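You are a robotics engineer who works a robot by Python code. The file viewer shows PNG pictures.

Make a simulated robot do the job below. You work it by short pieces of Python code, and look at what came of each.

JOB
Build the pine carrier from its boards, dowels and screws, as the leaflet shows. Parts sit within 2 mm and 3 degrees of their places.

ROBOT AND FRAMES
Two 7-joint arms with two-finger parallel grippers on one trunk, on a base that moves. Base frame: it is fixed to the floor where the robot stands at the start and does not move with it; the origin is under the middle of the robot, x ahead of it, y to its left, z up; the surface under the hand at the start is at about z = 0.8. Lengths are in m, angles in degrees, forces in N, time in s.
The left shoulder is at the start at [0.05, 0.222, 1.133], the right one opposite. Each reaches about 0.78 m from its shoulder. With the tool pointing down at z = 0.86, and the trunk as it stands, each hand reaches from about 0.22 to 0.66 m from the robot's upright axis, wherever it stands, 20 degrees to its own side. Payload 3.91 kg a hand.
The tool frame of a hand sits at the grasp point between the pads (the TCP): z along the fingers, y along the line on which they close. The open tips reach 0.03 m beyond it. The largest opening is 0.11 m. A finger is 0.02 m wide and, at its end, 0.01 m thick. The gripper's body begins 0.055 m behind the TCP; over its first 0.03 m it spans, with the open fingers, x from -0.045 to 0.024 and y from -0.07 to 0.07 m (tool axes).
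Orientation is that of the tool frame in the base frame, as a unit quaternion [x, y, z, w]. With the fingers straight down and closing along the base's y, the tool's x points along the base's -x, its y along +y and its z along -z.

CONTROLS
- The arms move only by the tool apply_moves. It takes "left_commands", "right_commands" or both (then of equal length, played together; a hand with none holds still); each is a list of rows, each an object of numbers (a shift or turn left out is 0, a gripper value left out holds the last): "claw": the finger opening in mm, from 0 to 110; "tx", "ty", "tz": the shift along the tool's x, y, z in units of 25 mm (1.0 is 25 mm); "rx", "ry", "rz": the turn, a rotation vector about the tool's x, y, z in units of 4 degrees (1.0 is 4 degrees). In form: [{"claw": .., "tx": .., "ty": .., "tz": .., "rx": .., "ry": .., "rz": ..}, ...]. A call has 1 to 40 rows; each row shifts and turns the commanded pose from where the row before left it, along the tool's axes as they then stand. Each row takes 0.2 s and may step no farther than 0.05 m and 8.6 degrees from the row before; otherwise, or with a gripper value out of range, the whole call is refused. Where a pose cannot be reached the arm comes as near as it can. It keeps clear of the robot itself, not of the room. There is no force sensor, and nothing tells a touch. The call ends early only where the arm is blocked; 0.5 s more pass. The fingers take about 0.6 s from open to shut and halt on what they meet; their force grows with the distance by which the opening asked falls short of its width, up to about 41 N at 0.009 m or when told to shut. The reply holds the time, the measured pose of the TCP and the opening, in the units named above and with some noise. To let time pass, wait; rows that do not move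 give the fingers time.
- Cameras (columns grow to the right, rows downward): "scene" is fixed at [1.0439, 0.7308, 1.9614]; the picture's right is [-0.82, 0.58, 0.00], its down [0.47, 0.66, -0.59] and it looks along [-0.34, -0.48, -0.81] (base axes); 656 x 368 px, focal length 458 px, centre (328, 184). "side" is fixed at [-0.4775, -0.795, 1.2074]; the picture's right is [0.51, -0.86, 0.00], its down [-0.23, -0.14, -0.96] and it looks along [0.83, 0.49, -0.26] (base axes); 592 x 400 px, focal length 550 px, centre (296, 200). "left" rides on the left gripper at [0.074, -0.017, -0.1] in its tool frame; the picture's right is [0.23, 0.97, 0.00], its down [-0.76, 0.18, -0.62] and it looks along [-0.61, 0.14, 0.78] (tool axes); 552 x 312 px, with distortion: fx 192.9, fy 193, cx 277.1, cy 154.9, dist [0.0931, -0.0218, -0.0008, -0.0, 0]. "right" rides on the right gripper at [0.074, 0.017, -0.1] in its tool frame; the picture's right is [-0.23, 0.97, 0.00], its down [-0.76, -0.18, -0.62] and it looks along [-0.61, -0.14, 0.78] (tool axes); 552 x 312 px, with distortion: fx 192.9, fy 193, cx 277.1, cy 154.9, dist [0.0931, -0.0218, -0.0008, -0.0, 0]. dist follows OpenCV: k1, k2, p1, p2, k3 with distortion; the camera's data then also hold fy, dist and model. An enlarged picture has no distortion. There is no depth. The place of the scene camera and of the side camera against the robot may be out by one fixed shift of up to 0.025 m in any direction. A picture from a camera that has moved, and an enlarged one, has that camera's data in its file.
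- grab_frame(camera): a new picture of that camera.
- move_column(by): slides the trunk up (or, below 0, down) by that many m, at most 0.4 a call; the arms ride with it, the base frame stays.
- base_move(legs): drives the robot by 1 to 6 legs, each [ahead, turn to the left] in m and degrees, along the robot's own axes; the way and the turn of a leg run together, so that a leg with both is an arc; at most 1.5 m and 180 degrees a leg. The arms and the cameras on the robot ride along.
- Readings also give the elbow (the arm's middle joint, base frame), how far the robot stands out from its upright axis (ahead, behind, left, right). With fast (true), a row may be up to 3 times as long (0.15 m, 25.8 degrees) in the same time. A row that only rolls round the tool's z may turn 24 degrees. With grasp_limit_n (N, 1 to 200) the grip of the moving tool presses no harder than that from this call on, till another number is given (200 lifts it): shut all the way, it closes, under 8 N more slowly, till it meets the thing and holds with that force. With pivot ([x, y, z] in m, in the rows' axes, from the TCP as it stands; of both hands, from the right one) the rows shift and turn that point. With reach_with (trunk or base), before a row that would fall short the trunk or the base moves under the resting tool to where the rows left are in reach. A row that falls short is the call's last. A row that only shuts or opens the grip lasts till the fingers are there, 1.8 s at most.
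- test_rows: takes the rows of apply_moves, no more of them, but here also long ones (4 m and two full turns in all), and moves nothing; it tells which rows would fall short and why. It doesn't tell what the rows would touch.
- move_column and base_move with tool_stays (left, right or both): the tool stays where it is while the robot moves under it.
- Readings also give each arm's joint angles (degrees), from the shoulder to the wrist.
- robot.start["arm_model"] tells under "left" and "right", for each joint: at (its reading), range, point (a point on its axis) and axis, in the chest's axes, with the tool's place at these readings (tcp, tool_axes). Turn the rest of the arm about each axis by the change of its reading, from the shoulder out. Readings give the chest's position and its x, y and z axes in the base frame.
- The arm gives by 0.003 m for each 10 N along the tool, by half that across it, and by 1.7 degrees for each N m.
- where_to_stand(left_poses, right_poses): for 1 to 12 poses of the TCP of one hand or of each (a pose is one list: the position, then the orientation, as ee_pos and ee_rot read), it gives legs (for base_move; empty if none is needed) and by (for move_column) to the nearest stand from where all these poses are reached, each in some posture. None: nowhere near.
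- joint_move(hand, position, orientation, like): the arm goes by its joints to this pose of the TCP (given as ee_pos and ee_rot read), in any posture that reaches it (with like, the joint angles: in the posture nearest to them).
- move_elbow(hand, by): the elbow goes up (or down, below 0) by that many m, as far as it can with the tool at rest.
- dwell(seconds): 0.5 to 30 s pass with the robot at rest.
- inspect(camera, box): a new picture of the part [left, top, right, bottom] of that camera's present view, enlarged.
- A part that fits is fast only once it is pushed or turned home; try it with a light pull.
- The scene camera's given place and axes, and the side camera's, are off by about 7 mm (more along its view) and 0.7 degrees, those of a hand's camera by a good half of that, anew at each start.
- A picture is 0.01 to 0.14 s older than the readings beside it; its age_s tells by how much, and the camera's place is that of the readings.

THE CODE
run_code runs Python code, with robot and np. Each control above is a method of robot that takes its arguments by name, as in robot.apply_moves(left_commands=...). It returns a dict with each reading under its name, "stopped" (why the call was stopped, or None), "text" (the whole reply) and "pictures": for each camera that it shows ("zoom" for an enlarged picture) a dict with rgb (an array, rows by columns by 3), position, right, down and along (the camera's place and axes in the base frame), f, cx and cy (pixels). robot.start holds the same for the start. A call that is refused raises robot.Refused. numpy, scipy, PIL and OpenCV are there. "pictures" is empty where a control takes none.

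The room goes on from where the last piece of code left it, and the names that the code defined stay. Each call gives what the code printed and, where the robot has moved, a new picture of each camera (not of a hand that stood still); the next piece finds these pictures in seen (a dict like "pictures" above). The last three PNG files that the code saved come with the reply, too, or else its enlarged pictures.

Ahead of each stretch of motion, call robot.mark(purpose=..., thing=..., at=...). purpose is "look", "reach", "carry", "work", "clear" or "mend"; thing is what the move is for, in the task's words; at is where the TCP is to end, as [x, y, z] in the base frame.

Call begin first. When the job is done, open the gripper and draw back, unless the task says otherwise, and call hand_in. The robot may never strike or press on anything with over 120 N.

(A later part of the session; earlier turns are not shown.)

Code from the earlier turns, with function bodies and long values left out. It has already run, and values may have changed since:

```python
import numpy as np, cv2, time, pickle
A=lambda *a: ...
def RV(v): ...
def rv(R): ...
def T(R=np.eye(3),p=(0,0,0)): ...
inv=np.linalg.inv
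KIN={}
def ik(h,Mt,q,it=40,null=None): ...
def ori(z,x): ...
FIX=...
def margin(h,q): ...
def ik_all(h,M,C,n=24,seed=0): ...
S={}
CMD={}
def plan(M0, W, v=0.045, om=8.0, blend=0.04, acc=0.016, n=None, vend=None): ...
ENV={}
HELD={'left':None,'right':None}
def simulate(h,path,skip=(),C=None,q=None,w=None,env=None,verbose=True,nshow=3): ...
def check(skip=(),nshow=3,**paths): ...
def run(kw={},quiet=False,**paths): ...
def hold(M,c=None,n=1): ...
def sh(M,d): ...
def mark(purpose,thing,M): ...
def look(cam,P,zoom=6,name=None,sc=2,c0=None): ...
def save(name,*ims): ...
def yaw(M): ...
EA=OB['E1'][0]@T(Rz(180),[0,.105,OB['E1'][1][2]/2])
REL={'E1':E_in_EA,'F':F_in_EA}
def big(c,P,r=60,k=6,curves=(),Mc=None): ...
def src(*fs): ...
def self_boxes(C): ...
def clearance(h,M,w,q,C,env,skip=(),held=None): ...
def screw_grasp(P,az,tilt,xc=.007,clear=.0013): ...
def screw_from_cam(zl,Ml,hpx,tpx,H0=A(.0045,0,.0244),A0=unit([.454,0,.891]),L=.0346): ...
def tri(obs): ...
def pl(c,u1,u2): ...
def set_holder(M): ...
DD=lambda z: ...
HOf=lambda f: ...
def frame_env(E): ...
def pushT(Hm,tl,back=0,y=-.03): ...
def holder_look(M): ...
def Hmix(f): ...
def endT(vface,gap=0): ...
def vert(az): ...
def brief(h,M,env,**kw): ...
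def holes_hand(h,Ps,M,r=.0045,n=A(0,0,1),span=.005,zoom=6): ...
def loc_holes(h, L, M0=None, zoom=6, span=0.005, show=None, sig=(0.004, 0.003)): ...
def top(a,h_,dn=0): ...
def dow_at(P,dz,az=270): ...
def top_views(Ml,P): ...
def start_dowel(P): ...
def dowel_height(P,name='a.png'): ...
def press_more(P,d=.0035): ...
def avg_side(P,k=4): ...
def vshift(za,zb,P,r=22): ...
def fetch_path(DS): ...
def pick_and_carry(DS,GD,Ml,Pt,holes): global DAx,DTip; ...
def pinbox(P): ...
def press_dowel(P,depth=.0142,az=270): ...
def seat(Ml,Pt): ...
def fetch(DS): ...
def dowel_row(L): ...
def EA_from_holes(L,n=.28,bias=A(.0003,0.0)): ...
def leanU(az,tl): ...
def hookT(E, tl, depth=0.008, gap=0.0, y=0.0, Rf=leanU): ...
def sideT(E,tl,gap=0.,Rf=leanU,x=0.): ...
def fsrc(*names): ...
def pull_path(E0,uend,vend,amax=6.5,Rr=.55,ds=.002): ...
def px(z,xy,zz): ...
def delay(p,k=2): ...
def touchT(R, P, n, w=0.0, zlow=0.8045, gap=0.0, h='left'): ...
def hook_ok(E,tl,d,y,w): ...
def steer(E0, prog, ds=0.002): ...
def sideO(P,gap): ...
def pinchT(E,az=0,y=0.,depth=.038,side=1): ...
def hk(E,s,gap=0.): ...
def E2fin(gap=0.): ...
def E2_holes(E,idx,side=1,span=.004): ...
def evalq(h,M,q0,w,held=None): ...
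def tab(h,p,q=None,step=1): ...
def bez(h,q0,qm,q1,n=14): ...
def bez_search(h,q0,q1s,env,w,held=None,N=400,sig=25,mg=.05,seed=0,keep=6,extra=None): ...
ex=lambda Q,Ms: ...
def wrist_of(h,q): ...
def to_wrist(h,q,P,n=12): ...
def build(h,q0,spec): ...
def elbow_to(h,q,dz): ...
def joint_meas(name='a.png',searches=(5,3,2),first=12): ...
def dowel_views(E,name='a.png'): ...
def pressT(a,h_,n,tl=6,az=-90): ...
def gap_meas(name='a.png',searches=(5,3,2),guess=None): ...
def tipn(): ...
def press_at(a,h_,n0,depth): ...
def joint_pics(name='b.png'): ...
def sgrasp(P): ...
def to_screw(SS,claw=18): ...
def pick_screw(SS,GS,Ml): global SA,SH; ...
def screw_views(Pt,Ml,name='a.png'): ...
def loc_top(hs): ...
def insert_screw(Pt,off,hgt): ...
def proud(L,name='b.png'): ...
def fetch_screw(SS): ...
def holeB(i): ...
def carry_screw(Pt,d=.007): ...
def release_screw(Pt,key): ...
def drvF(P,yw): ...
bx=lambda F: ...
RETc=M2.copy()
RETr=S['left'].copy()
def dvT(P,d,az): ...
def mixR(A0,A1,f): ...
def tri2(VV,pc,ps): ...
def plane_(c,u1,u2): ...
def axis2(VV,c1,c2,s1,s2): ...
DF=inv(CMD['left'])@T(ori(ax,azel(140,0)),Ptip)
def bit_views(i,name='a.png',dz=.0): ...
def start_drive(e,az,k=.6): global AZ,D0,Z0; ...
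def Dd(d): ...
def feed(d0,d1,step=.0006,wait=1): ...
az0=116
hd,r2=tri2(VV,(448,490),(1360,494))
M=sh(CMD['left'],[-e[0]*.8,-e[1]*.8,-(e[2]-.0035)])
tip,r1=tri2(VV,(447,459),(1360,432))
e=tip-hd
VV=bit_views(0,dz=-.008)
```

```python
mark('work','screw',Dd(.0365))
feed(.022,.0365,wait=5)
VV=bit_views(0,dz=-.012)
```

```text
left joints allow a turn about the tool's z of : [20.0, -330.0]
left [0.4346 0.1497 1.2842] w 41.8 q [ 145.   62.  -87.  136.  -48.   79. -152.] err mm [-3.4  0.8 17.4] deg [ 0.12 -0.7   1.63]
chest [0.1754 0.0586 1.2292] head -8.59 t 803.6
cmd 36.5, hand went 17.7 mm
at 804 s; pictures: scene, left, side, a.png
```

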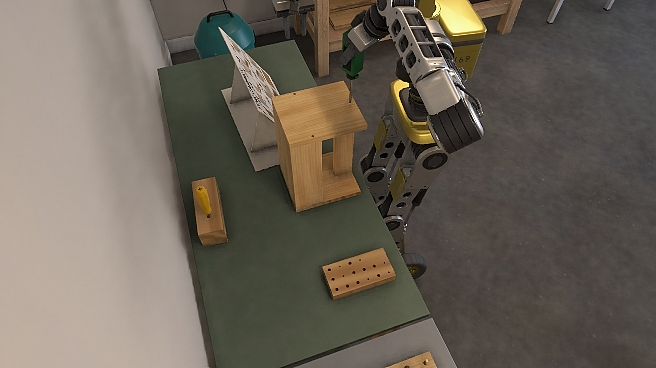

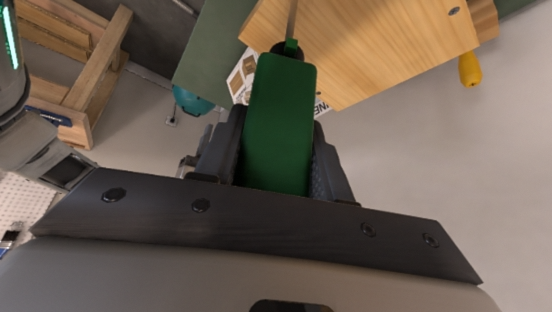

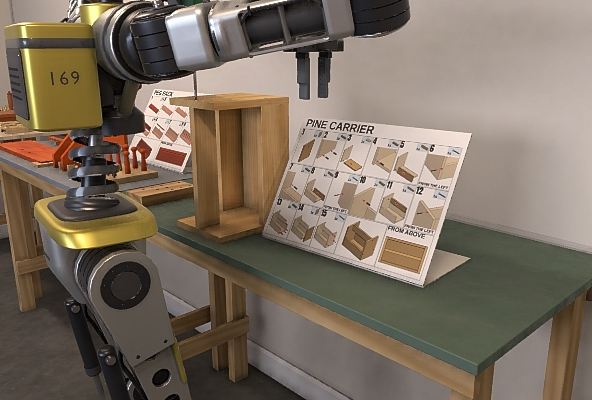

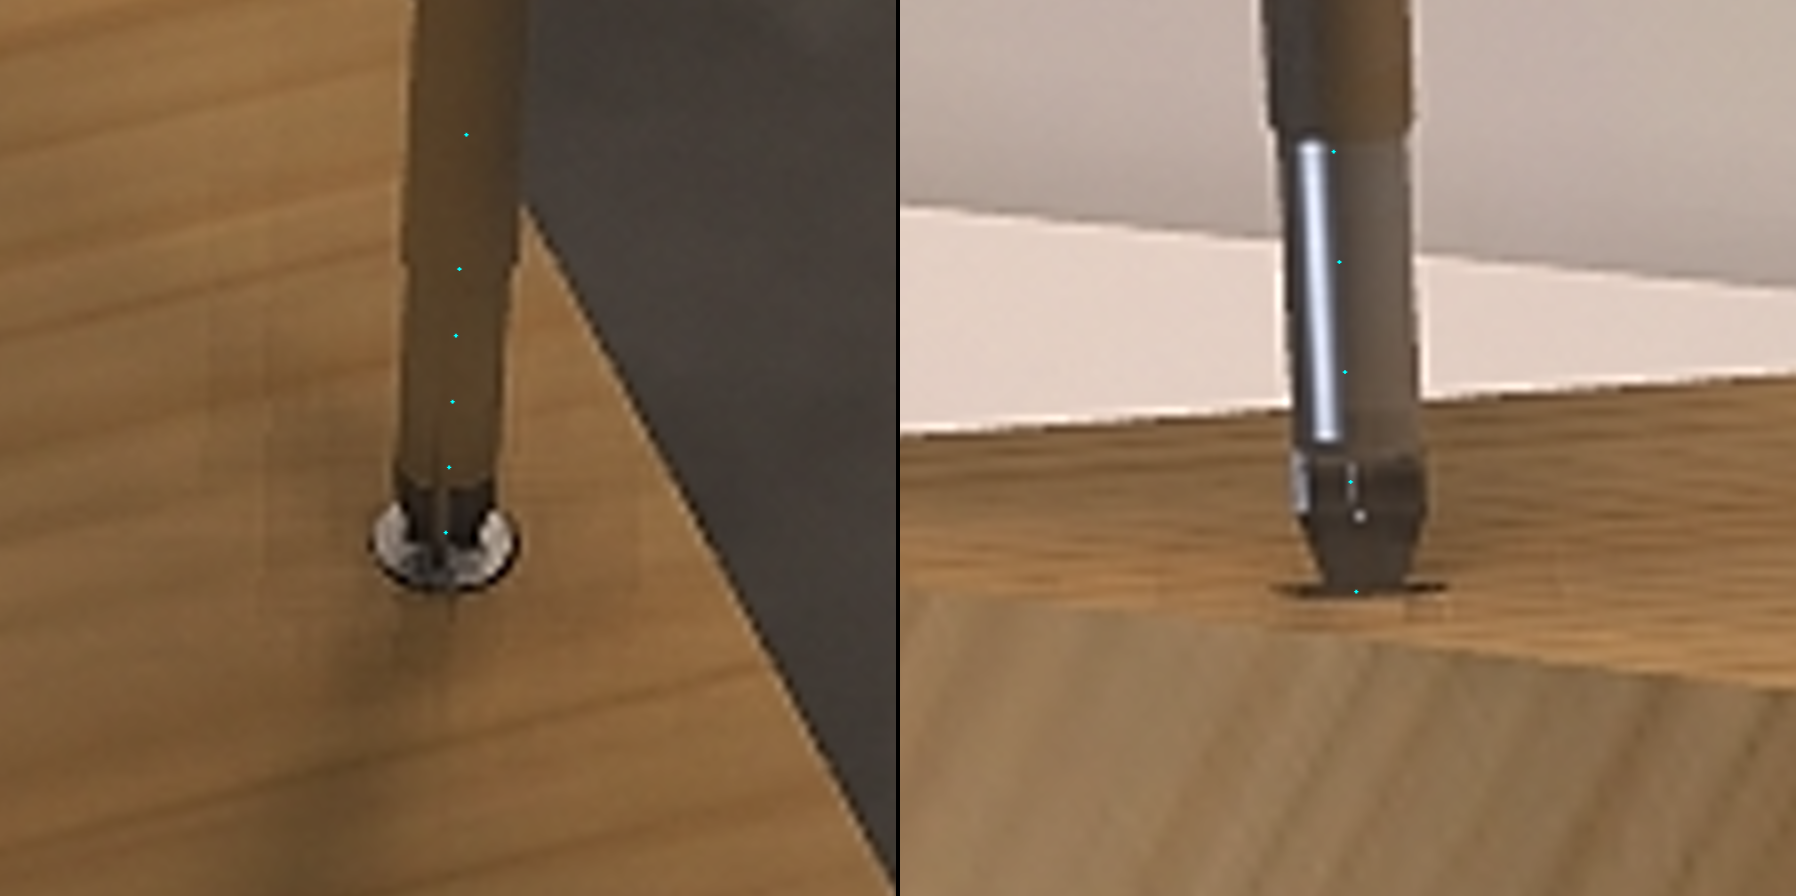

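```python
ENV['s0']=(T(np.eye(3),holeB(0)),A(.004,.004,.0005))
print(RETc.round(4)); print(RETr.round(4))
A0=Dd(-.008); A1=sh(RETc,[0,0,.09])
print('rot',np.degrees(rv(A0[:3,:3]@A1[:3,:3].T)).round(1))
W=[Dd(.02),Dd(0),Dd(-.008),T(mixR(A0,A1,.15),A(.50,.135,1.33)),T(mixR(A0,A1,.55),A(.675,.11,1.328)),T(mixR(A0,A1,.85),A(.785,.125,1.21)),A1]
p=plan(CMD['left'],W,v=.035,om=5,blend=.03,acc=.007,vend=.005)
Q=tab('left',p,step=2)
pp=p+[(sh(RETc,[0,0,d]),None) for d in (.06,.03,0)]
check(left=pp,skip=(('held','s0'),('held','H'),('held','holder')),nshow=8)
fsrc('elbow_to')
```

```text
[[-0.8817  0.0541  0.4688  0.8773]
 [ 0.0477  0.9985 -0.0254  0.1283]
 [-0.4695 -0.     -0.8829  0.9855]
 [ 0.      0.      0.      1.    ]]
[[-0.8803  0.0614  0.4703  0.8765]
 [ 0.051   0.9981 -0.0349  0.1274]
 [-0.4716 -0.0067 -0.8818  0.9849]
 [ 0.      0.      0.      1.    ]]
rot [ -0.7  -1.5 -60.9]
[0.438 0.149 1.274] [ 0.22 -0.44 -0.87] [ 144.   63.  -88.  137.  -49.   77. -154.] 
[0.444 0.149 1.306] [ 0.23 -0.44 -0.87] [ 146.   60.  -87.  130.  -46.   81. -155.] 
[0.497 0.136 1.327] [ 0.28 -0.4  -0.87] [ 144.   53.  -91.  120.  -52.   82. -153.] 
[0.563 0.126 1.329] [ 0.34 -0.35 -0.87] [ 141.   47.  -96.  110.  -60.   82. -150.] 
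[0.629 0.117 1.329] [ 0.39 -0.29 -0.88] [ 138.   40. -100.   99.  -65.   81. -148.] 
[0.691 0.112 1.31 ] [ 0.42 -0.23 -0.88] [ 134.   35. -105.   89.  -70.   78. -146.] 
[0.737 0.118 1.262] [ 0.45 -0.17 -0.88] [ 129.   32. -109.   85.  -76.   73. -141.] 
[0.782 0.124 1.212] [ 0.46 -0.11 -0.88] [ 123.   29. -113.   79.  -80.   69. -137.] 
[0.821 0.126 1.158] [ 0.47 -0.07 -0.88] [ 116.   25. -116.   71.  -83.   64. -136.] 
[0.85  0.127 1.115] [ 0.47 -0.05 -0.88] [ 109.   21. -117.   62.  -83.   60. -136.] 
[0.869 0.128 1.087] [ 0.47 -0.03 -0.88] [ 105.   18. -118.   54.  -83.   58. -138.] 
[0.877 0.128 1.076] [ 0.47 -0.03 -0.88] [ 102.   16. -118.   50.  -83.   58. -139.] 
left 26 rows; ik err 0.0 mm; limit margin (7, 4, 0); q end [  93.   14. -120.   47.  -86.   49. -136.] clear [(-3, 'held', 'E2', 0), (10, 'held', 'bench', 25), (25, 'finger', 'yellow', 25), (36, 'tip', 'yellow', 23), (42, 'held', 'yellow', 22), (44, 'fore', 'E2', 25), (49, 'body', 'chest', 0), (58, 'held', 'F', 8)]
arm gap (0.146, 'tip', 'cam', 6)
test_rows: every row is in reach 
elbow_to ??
at 804 s; pictures: scene, side
```

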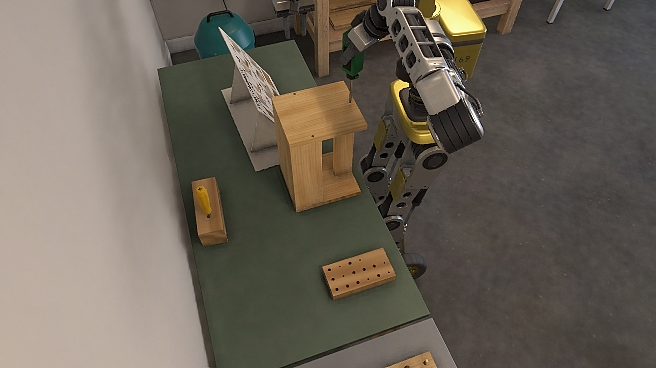

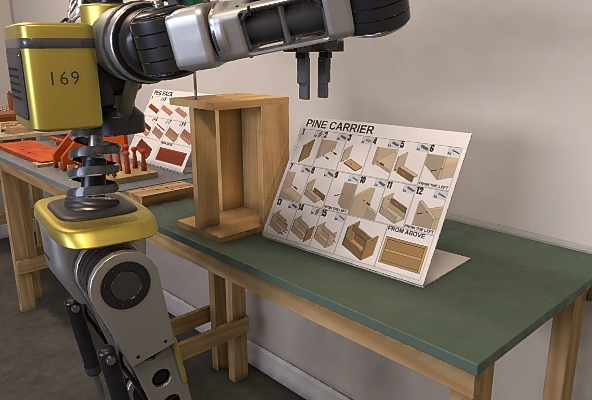

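```python
b=ENV['holder']; print(b[0][:3,3],b[1], 'top',b[0][2,3]+b[1][2]/2); print('tip at A1',(A1@DF)[:3,3],(A1@DF)[:3,2]); print(ENV['yellow'][0][:3,3],ENV['yellow'][1])
W=[Dd(.02),Dd(0),Dd(-.008),T(mixR(A0,A1,.15),A(.50,.135,1.33)),T(mixR(A0,A1,.55),A(.675,.11,1.328)),T(mixR(A0,A1,.85),A(.79,.122,1.215)),sh(A1,[-.004,0,.035]),A1]
p=plan(CMD['left'],W,v=.035,om=5,blend=.03,acc=.007,vend=.005)
check(left=p[3:],nshow=8)
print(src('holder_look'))
```

```text
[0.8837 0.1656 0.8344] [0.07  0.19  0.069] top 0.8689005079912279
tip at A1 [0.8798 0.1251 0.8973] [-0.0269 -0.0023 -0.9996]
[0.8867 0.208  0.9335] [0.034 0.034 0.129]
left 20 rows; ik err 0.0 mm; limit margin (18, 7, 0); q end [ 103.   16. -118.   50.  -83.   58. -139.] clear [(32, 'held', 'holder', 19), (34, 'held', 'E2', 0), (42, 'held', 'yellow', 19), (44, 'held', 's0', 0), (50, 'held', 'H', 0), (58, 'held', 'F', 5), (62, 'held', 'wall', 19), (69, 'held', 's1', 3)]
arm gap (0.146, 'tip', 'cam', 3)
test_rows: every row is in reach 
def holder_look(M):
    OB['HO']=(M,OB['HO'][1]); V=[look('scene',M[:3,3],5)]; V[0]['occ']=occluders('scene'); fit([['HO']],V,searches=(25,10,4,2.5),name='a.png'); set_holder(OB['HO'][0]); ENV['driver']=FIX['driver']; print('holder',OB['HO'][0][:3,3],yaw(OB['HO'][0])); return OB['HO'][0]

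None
at 804 s; pictures: scene, side
```

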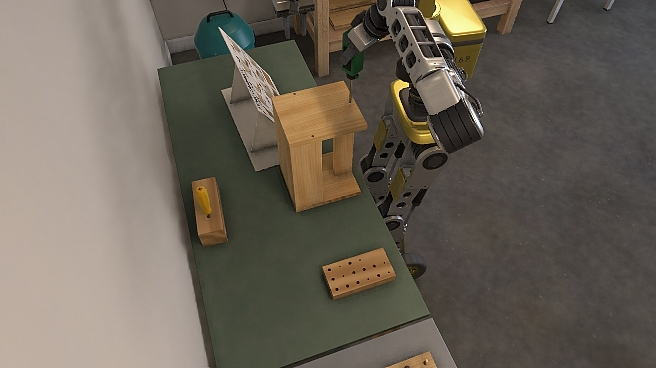

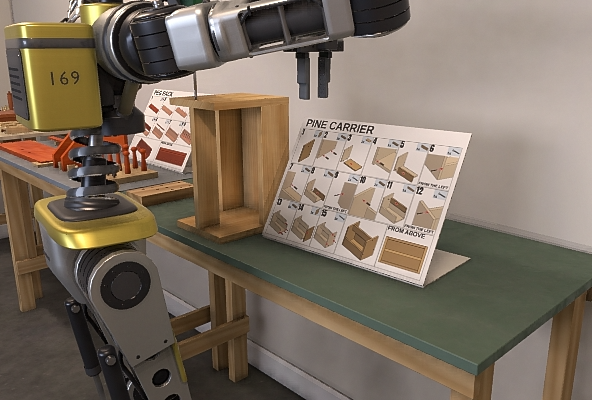

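```python
A2=sh(RETc,[0,0,.073])
W=[Dd(.02),Dd(0),Dd(-.008),T(mixR(A0,A1,.15),A(.50,.135,1.33)),T(mixR(A0,A1,.55),A(.675,.11,1.328)),T(mixR(A0,A1,.85),A(.79,.122,1.215)),sh(A1,[-.004,0,.03]),A2]
p=plan(CMD['left'],W,v=.035,om=5,blend=.03,acc=.006,vend=.004)
print([round(m[2,3],3) for m,c in p[:6]],[m[:2,3].round(3) for m,c in p[:6]])
mark('carry','driver',A2)
r=run(left=p+hold(A2,None,1)); 
tipP=(CMD['left']@DF)[:3,3]; print(tipP)
zc=look('scene',tipP,6); i1,f1=big(zc,tipP,56,8,[tipP+np.outer([0,-.005,-.011],[0,0,1])]); save('a.png',i1)
zl=look('left',tipP,4,name='b.png')
```

```text
[np.float64(1.273), np.float64(1.284), np.float64(1.3), np.float64(1.316), np.float64(1.325), np.float64(1.329)] [array([0.438, 0.149]), array([0.438, 0.15 ]), array([0.441, 0.149]), array([0.456, 0.146]), array([0.483, 0.139]), array([0.515, 0.133])]
left joints allow a turn about the tool's z of : [30.0, -310.0]
left [0.8767 0.1273 1.058 ] w 41.8 q [ 101.   16. -117.   51.  -86.   56. -138.] err mm [-0.7 -1.  -0.5] deg [ 0.2  -0.16 -0.39]
chest [0.1774 0.0581 1.2312] head -8.60 t 809.1
[0.8798 0.1251 0.8803]
at 809 s; pictures: scene, left, side, a.png, b.png
```

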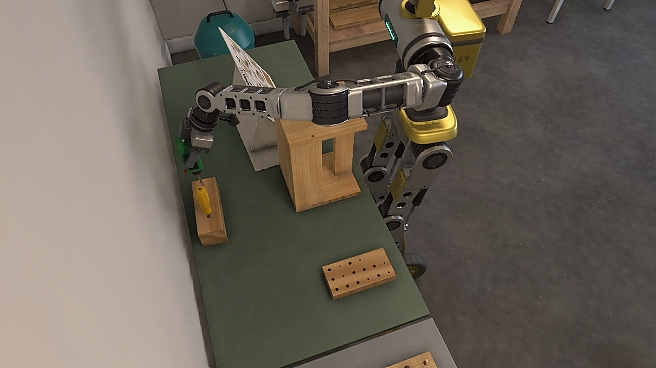

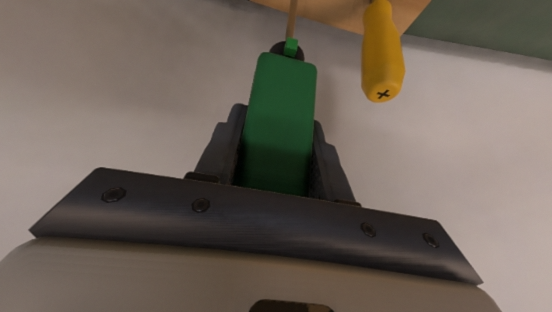

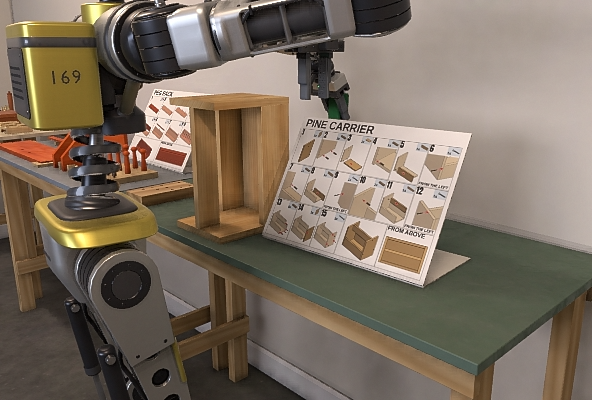

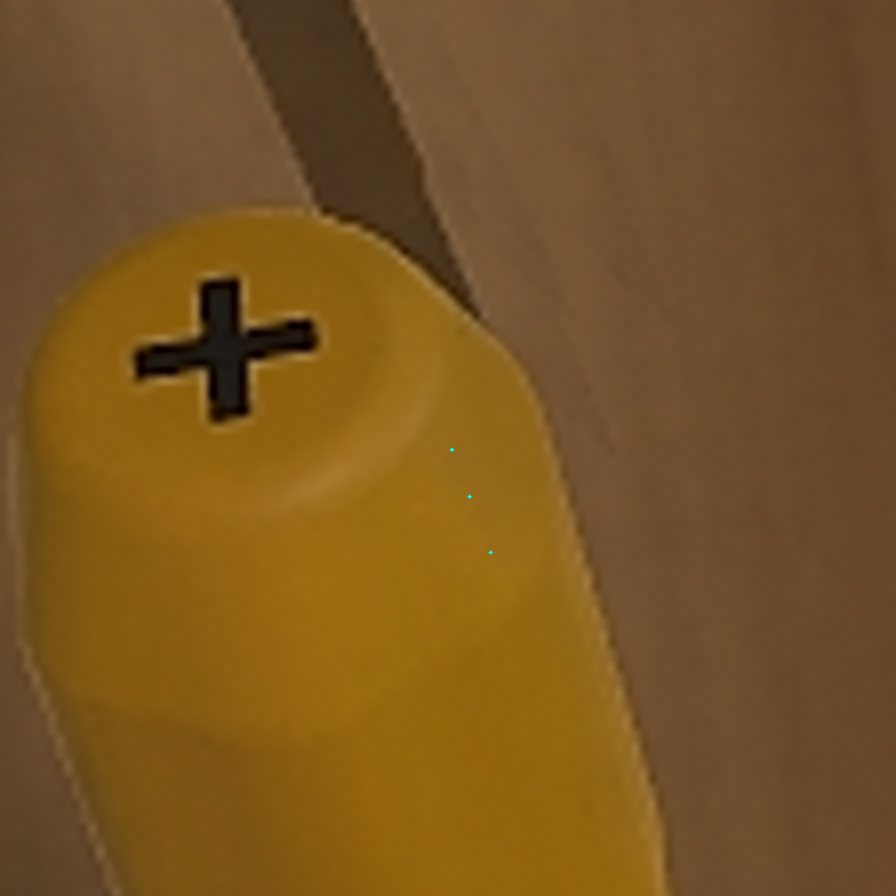

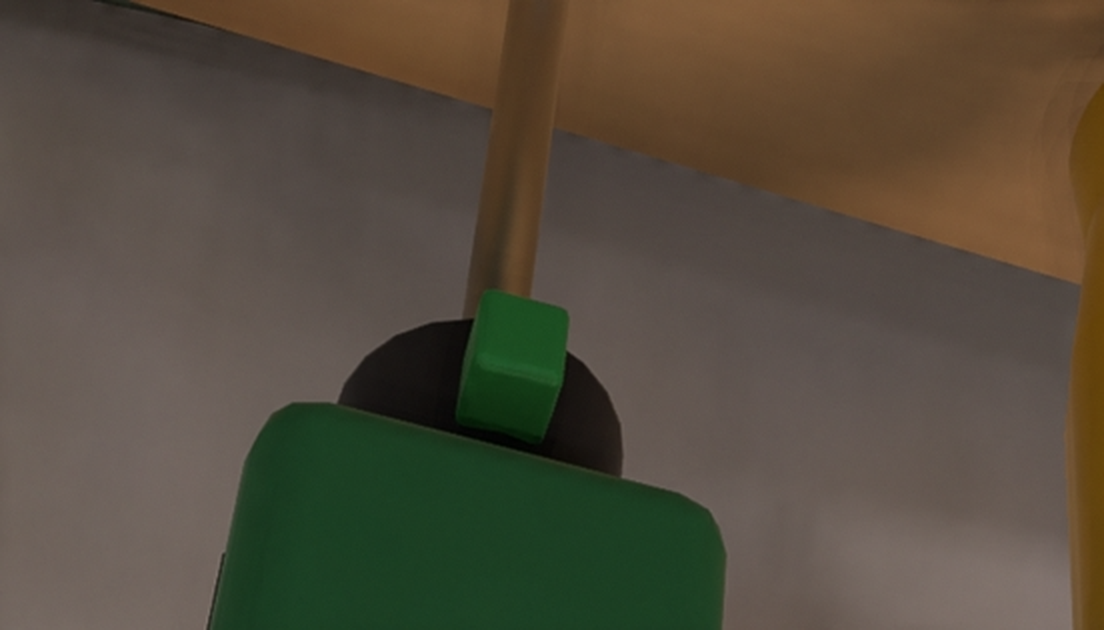

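```python
print((S['left']@DF)[:3,3],(RETr@DF)[:3,3]); print(np.degrees(rv(S['left'][:3,:3]@RETr[:3,:3].T)))
pp=[(sh(RETc,[0,0,d]),None) for d in (.06,.045,.03,.015,0,-.003)]
check(left=pp,skip=(('held','holder'),),nshow=5)
z=look('scene',A(.8837,.1656,.87),5,name='a.png')
```

```text
[0.8796 0.1247 0.8798] [0.8793 0.123  0.8067]
[ 0.5924 -0.048   0.0324]
left 6 rows; ik err 0.0 mm; limit margin (28, 3, 5); q end [  93.   15. -119.   48.  -88.   49. -136.] clear [(8, 'held', 'bench', 5), (25, 'finger', 'yellow', 4), (32, 'tip', 'yellow', 1), (42, 'fore', 'E2', 5), (57, 'fore', 'F', 5)]
arm gap (0.26, 'fore', 'cam', 0)
test_rows: every row is in reach
at 809 s; pictures: scene, side, a.png
```

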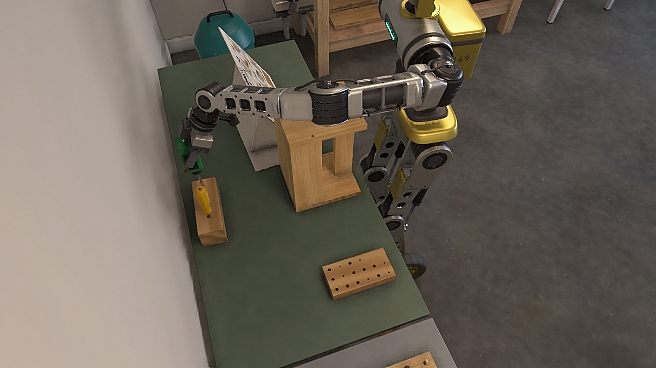

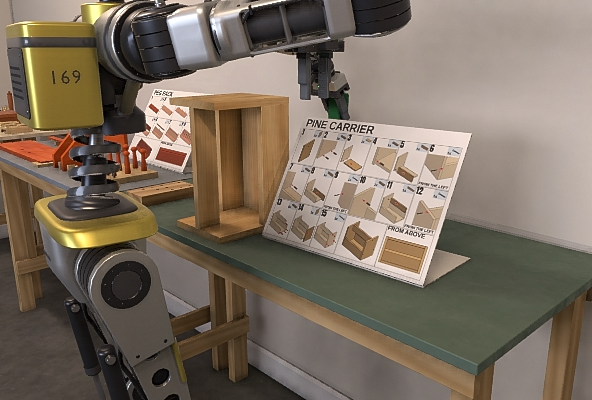

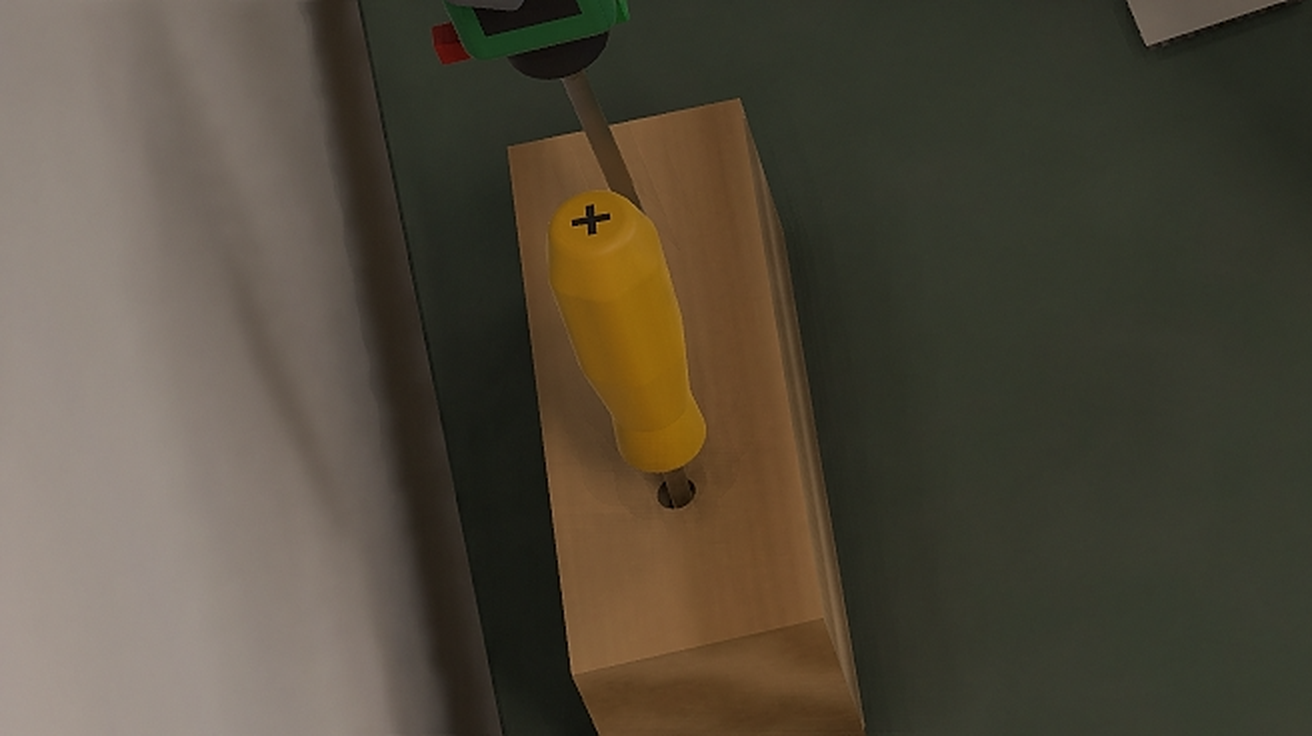

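```python
M1=sh(RETc,[.001,-.001,.05]); Mend=sh(RETc,[0,-.0005,-.003])
mark('carry','driver',Mend)
r=run(left=plan(CMD['left'],[sh(RETc,[.001,-.001,.066]),M1],v=.005,acc=.004,vend=.004))
lag=S['left'][2,3]-CMD['left'][2,3]; print('lag',lag)
if lag<.003:
    r=run(left=plan(CMD['left'],[Mend],v=.012,acc=.006,vend=.003)+hold(Mend,None,1))
z=look('scene',A(.8837,.1456,.89),5,name='a.png')
zl=look('left',A(.88,.124,.87),4,name='b.png')
```

```text
left joints allow a turn about the tool's z of : [30.0, -310.0]
left [0.8794 0.125  1.0349] w 41.8 q [  98.   16. -117.   50.  -87.   54. -137.] err mm [ 1.1 -2.3 -0.6] deg [ 0.21 -0.27 -0.38]
chest [0.1775 0.0581 1.2312] head -8.60 t 810.6
lag -0.0005999999999999339
left joints allow a turn about the tool's z of : [30.0, -310.0]
left [0.8777 0.1263 0.9819] w 41.8 q [  93.   14. -120.   48.  -88.   49. -135.] err mm [ 0.3 -1.5 -0.6] deg [ 0.05 -0.51 -0.07]
chest [0.1773 0.0581 1.2313] head -8.59 t 812.7
at 813 s; pictures: scene, left, side, a.png, b.png
```

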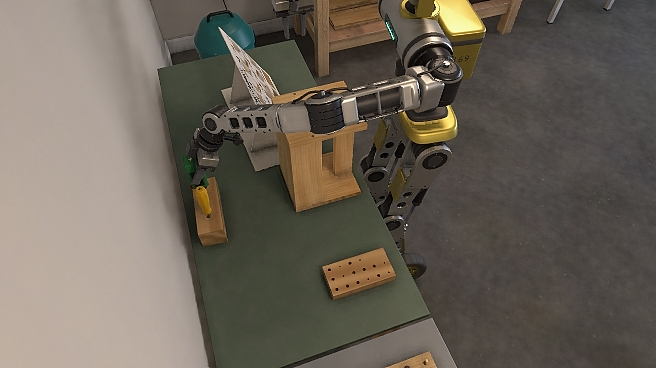

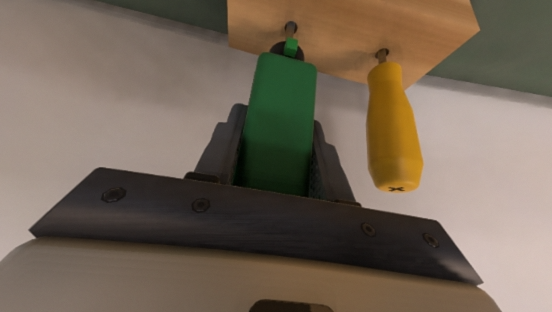

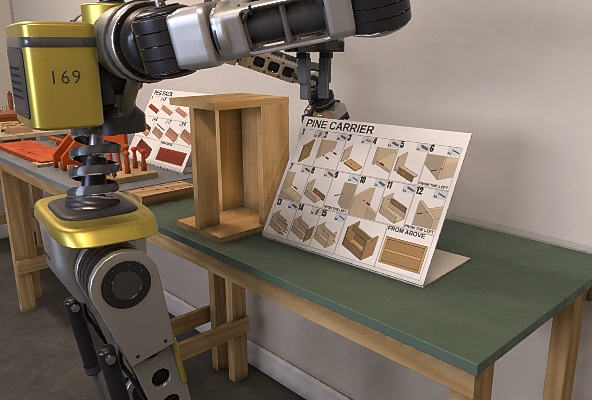

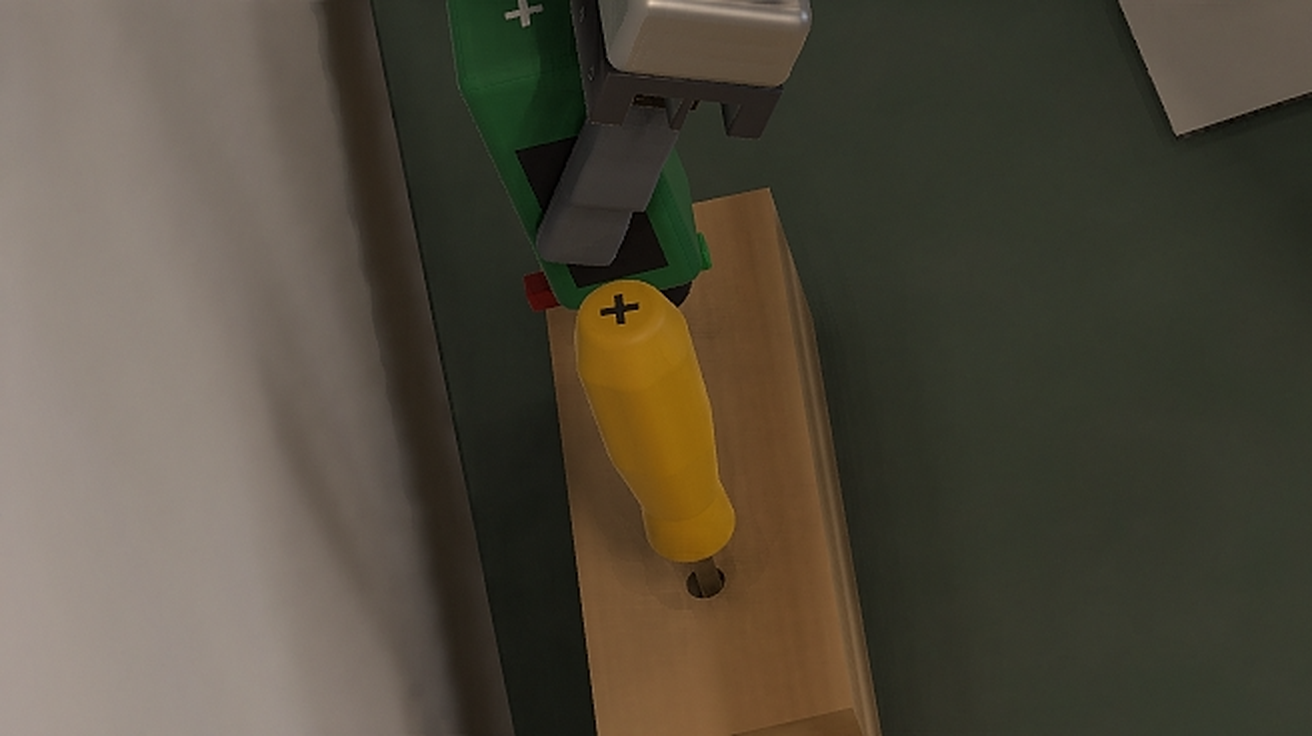

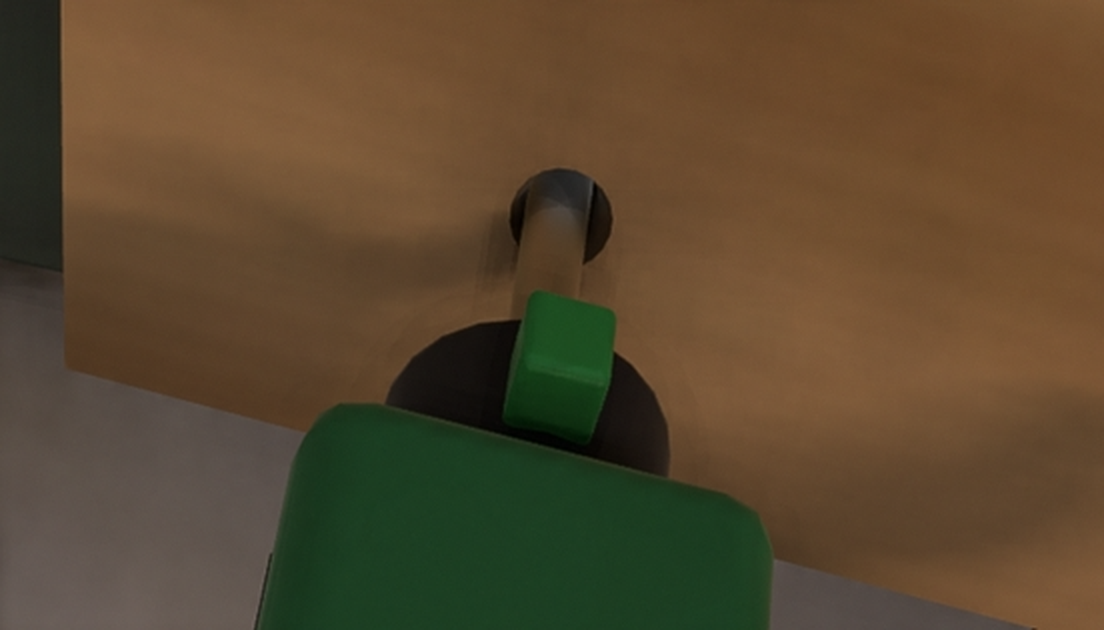

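```python
HELD['left']=None
Dv=CMD['left']@DF
try:
    ENV['driver']=FIX['driver']; print(ENV['driver'])
except Exception as ex: print(ex)
M0=CMD['left'].copy(); zt=M0[:3,2]
Mb=sh(M0,-zt*.085); Mc=sh(Mb,[-.06,0.02,.09])
p=plan(M0,[Mb,Mc],v=.025,acc=.006,blend=.02)
simulate('left',p,w=.064,nshow=8); print(Mb[:3,3],Mc[:3,3])
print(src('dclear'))
```

```text
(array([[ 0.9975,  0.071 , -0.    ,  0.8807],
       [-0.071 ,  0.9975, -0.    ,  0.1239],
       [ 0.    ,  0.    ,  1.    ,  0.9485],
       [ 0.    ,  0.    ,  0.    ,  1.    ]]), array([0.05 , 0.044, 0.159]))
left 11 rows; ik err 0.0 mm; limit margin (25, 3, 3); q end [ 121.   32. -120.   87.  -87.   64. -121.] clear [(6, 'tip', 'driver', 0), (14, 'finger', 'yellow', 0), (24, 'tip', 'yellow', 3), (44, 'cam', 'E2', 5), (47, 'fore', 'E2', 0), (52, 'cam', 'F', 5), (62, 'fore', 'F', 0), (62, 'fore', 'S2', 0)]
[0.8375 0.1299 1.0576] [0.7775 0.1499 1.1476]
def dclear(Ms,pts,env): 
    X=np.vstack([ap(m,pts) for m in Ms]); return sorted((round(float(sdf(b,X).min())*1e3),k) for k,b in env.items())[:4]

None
at 813 s; pictures: none, as the robot has not moved
```

```python
z=robot.inspect(camera='side',box=[255,110,485,295])['pictures']['zoom']['rgb']
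from PIL import Image
Image.fromarray(z).resize((z.shape[1]*2,z.shape[0]*2),Image.LANCZOS).save('a.png')
z=robot.inspect(camera='side',box=[262,195,362,263])['pictures']['zoom']['rgb']
Image.fromarray(z).resize((z.shape[1]*2,z.shape[0]*2),Image.LANCZOS).save('b.png')
z=robot.inspect(camera='side',box=[335,212,445,286])['pictures']['zoom']['rgb']
Image.fromarray(z).resize((z.shape[1]*2,z.shape[0]*2),Image.LANCZOS).save('c.png')
```

```text
at 813 s; pictures: a.png, b.png, c.png
```

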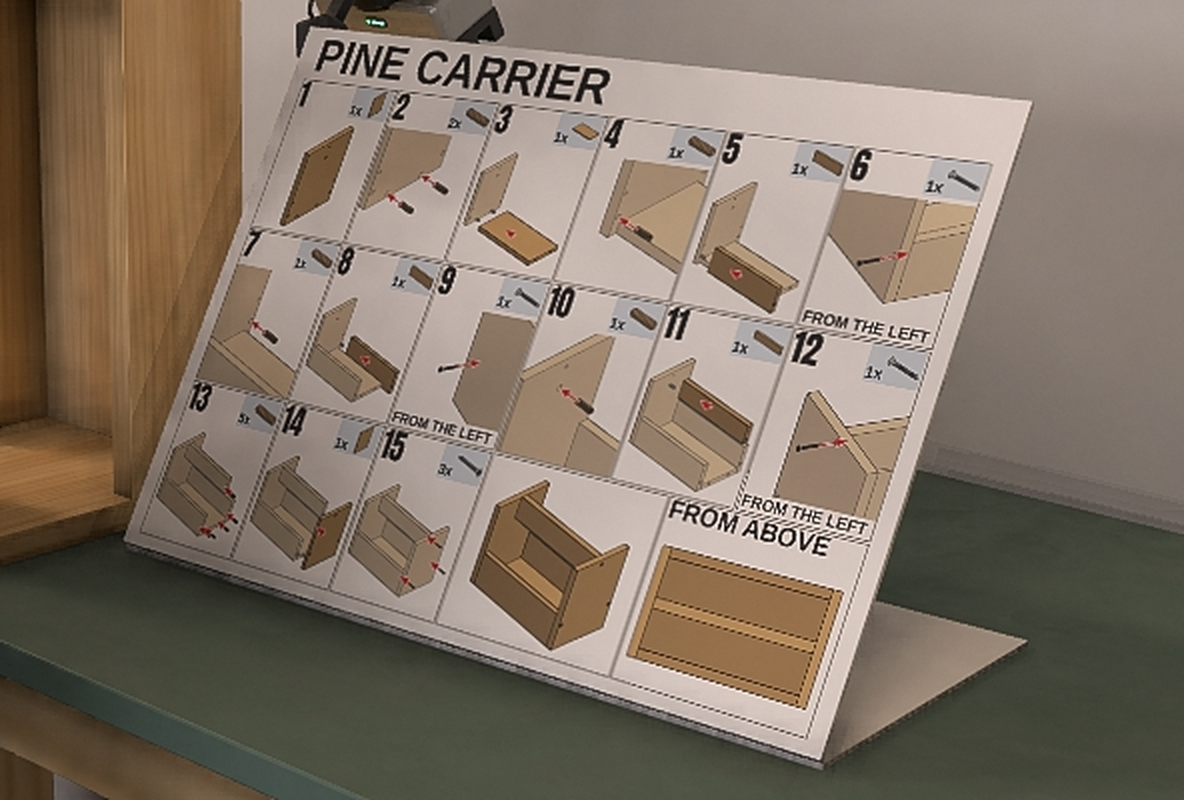

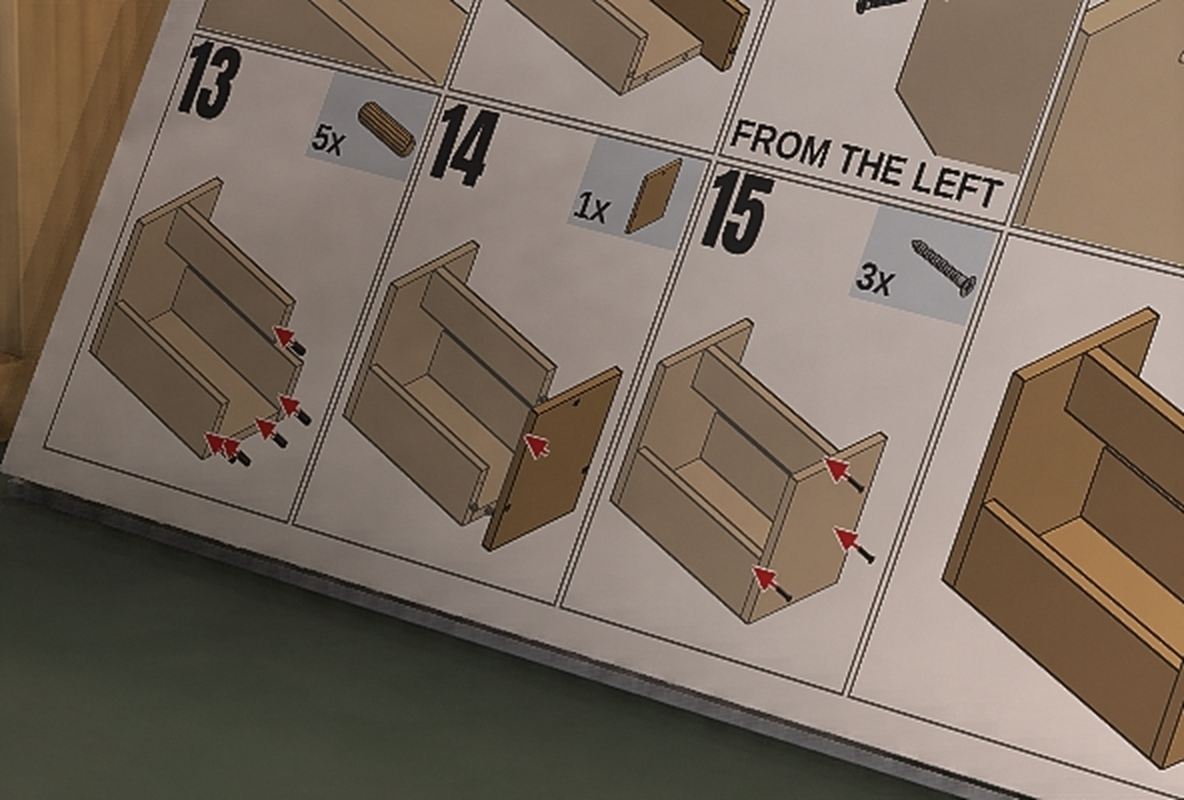

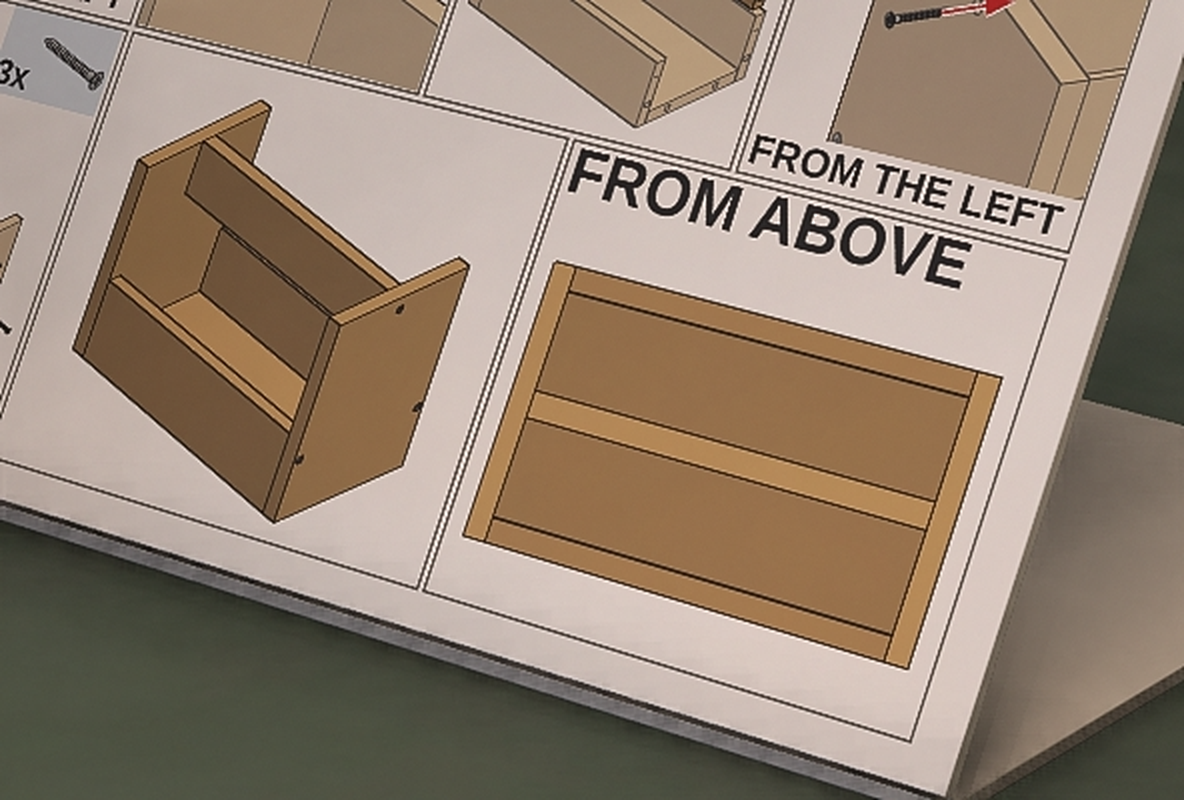

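```python
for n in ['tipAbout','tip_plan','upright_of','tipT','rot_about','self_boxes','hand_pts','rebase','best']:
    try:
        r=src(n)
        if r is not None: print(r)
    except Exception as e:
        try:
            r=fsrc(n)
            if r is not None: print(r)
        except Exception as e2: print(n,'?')
for k,b in ENV.items(): print(k,b[0][:3,3].round(3),'yaw %.1f'%yaw(b[0]),b[1].round(3))
print(EA.round(4)); print({k:(v[:3,3].round(4)) for k,v in REL.items()})
for k,b in self_boxes(S['C']).items(): print(k,b[0][:3,3].round(3),b[1])
```

```text
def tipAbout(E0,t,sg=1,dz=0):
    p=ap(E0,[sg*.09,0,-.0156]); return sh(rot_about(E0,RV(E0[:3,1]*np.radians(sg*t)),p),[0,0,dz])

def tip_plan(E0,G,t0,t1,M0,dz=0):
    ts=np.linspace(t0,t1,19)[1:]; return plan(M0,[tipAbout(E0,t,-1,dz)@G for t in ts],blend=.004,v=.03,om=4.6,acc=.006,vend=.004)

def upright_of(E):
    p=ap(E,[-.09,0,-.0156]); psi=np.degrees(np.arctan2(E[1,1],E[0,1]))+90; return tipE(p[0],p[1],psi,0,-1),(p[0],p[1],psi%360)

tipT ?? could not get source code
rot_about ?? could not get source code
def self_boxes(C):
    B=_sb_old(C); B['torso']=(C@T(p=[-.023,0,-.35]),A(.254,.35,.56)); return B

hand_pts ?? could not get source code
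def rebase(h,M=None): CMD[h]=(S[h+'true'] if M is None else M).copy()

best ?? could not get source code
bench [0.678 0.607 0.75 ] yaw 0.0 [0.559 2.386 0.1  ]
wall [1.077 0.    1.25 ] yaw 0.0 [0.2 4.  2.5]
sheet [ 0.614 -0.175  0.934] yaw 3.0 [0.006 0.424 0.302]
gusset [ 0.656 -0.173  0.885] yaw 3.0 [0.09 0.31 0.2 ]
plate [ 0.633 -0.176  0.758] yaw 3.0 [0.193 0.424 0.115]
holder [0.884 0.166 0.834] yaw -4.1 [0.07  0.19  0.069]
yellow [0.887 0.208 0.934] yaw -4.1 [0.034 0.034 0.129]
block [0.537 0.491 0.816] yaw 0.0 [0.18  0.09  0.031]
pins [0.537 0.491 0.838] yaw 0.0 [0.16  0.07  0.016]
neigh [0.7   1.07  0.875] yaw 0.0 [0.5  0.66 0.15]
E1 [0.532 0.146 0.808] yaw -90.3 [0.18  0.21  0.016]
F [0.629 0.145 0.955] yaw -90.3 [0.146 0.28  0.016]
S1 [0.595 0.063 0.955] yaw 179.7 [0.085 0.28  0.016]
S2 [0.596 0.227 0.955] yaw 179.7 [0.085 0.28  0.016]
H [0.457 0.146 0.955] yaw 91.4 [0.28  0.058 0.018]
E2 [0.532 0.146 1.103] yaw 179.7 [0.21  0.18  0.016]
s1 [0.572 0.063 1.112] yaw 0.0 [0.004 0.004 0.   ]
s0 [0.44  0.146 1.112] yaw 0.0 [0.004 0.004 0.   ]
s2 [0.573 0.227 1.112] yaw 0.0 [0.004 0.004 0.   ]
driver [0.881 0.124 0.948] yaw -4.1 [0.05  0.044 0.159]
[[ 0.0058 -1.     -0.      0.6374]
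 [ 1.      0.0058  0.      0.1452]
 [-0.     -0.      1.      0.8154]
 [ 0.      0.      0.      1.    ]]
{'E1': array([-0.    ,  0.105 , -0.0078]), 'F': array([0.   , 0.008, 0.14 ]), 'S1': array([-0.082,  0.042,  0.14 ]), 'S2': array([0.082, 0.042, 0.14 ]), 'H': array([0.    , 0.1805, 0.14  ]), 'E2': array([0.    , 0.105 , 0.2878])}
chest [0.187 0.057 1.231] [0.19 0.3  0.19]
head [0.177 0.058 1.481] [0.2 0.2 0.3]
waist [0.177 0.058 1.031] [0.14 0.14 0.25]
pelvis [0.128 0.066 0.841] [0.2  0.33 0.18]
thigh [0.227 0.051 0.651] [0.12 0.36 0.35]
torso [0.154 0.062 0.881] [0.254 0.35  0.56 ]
at 813 s; pictures: none, as the robot has not moved
```

```python
print(np.degrees(KIN['left']['lim']).round())
CAR=['E1','F','S1','S2','H','E2']
Gc=A(0,.1805,.14)   # handle centre in the carrier frame (a,h,l)
def carT(th,Eu,Ev,dz=0,psi=0):
    # carrier frame tipped by th about End A's bottom edge, which lies at (Eu,Ev)
    R=RV(A(0,0,np.radians(psi)))@RV(A(0,np.radians(th),0))@A([[0,-1,0],[1,0,0],[0,0,1.]]) 
    return T(R,A(Eu,Ev,.7998+dz)-R@A(0,0,-.0156))
def gripG(phi,sx,da=0):
    z=A(-np.cos(np.radians(phi)),0,np.sin(np.radians(phi))); return T(ori(z,[0,0,sx]),Gc+z*da)
print(carT(0,.6374,.1452,0,-.33).round(4))
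TH=A(0,15,30,45,60,75,90); EU=A(.6374,.62,.59,.545,.505,.482,.475); EV=A(.1452,.16,.18,.2,.21,.215,.215)
envN={k:v for k,v in ENV.items() if k not in CAR+['s0','s1','s2']}
for dzc in (0,-.08,-.16):
  C=sh(S['C'],[0,0,dzc])
  for phi in (-15,0,15,25):
    for sx in (1,-1):
        G=gripG(phi,sx); Ms=[carT(t,u,v)@G for t,u,v in zip(TH,EU,EV)]
        best_=None
        for q in ik_all('left',Ms[0],C,24):
            mm=999; em=0; cl=9; qq=q.copy()
            for M in Ms:
                qq,e=ik('left',inv(C)@M,qq); em=max(em,e); mm=min(mm,margin('left',qq).min()); cl=min(cl,clearance('left',M,.06,qq,C,envN)[0][0])
            if em<.002 and cl>.01 and (best_ is None or mm>best_[0]): best_=(round(mm),cl,np.degrees(q).round(),np.degrees(qq).round())
        print(dzc,phi,sx,best_)
```

```text
[[ -66.  170.]
 [ -23.  147.]
 [-147.  147.]
 [   2.  144.]
 [-164.  164.]
 [-115.  115.]
 [-172.  172.]]
[[ 0.0058 -1.      0.      0.6374]
 [ 1.      0.0058  0.      0.1452]
 [ 0.      0.      1.      0.8154]
 [ 0.      0.      0.      1.    ]]
0 -15 1 (19, 0.0807, array([  52.,   77., -104.,  125.,    0.,   25., -140.]), array([  72.,   54., -114.,   69.,   10.,   83.,  -40.]))
0 -15 -1 (19, 0.0807, array([ 42.,  77., -93., 125.,  -5.,  26.,  45.]), array([  65.,   55., -102.,   69.,    3.,   82.,  144.]))
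0 0 1 (26, 0.0813, array([-26.,  35.,  -4., 116., -58.,  64., -97.]), array([ 15.,  50., -26.,  82., -34.,  71., -11.]))
0 0 -1 (26, 0.0504, array([ 31.,  72., -86., 116.,   9.,  42.,  28.]), array([ 56.,  64., -93.,  82.,   7.,  65., 141.]))
0 15 1 (28, 0.0542, array([ -10.,   55.,  -37.,  106.,  -14.,   59., -135.]), array([ 19.,  66., -49.,  94.,  -3.,  47., -34.]))
0 15 -1 (28, 0.0229, array([  39.,   65., -102.,  106.,   22.,   61.,   14.]), array([  63.,   70., -107.,   94.,   28.,   51.,  124.]))
0 25 1 (28, 0.0231, array([  -6.,   51.,  -43.,   99.,   -7.,   68., -141.]), array([ 15.,  69., -51., 102.,  14.,  36., -49.]))
0 25 -1 None
-0.08 -15 1 (7, 0.0807, array([  60.,   87.,  -98.,  137.,  -15.,   24., -115.]), array([ 71.,  63., -96.,  81.,  -0.,  78., -25.]))
-0.08 -15 -1 (7, 0.0807, array([-26.,  62.,  -1., 137., 120., -43., -73.]), array([ 32.,  54., -35.,  81., 150., -84.,  -2.]))
-0.08 0 1 (14, 0.0716, array([-25.,  23.,  10., 130., -68.,  75., -74.]), array([ 12.,  47.,  -9.,  94., -44.,  73.,   8.]))
-0.08 0 -1 (14, 0.0504, array([  56.,   82., -103.,  130.,   13.,   37.,   33.]), array([  71.,   72., -100.,   94.,    8.,   61.,  149.]))
-0.08 15 1 (17, 0.0345, array([-23.,   7.,  14., 122., -63.,  87., -80.]), array([ -1.,  39.,   6., 106., -58.,  62.,  17.]))
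-0.08 15 -1 (17, 0.0229, array([  48.,   75., -102.,  122.,   23.,   53.,   19.]), array([ 65.,  79., -96., 106.,  19.,  44., 139.]))
-0.08 25 1 (15, 0.0231, array([  -6.,   62.,  -41.,  116.,    2.,   58., -142.]), array([ 10.,  77., -36., 113.,  11.,  30., -38.]))
-0.08 25 -1 None
-0.16 -15 1 None
-0.16 -15 -1 None
-0.16 0 1 (4, 0.0812, array([  64.,   91.,  -96.,  140.,    8.,   34., -128.]), array([ 70.,  77., -83., 101.,   1.,  58., -14.]))
-0.16 0 -1 (4, 0.0504, array([  90.,   91., -122.,  140.,    7.,   34.,   53.]), array([  92.,   76., -110.,  101.,    8.,   58.,  159.]))
-0.16 15 1 (8, 0.0542, array([  50.,   85.,  -92.,  134.,   24.,   47., -150.]), array([ 57.,  84., -72., 113.,   7.,  39., -21.]))
-0.16 15 -1 (8, 0.0229, array([  79.,   84., -122.,  135.,   28.,   48.,   26.]), array([  86.,   84., -104.,  113.,   13.,   40.,  154.]))
-0.16 25 1 (7, 0.0231, array([  43.,   79.,  -89.,  130.,   28.,   55., -158.]), array([ 49.,  88., -67., 120.,  21.,  27., -34.]))
-0.16 25 -1 None
at 813 s; pictures: none, as the robot has not moved
```

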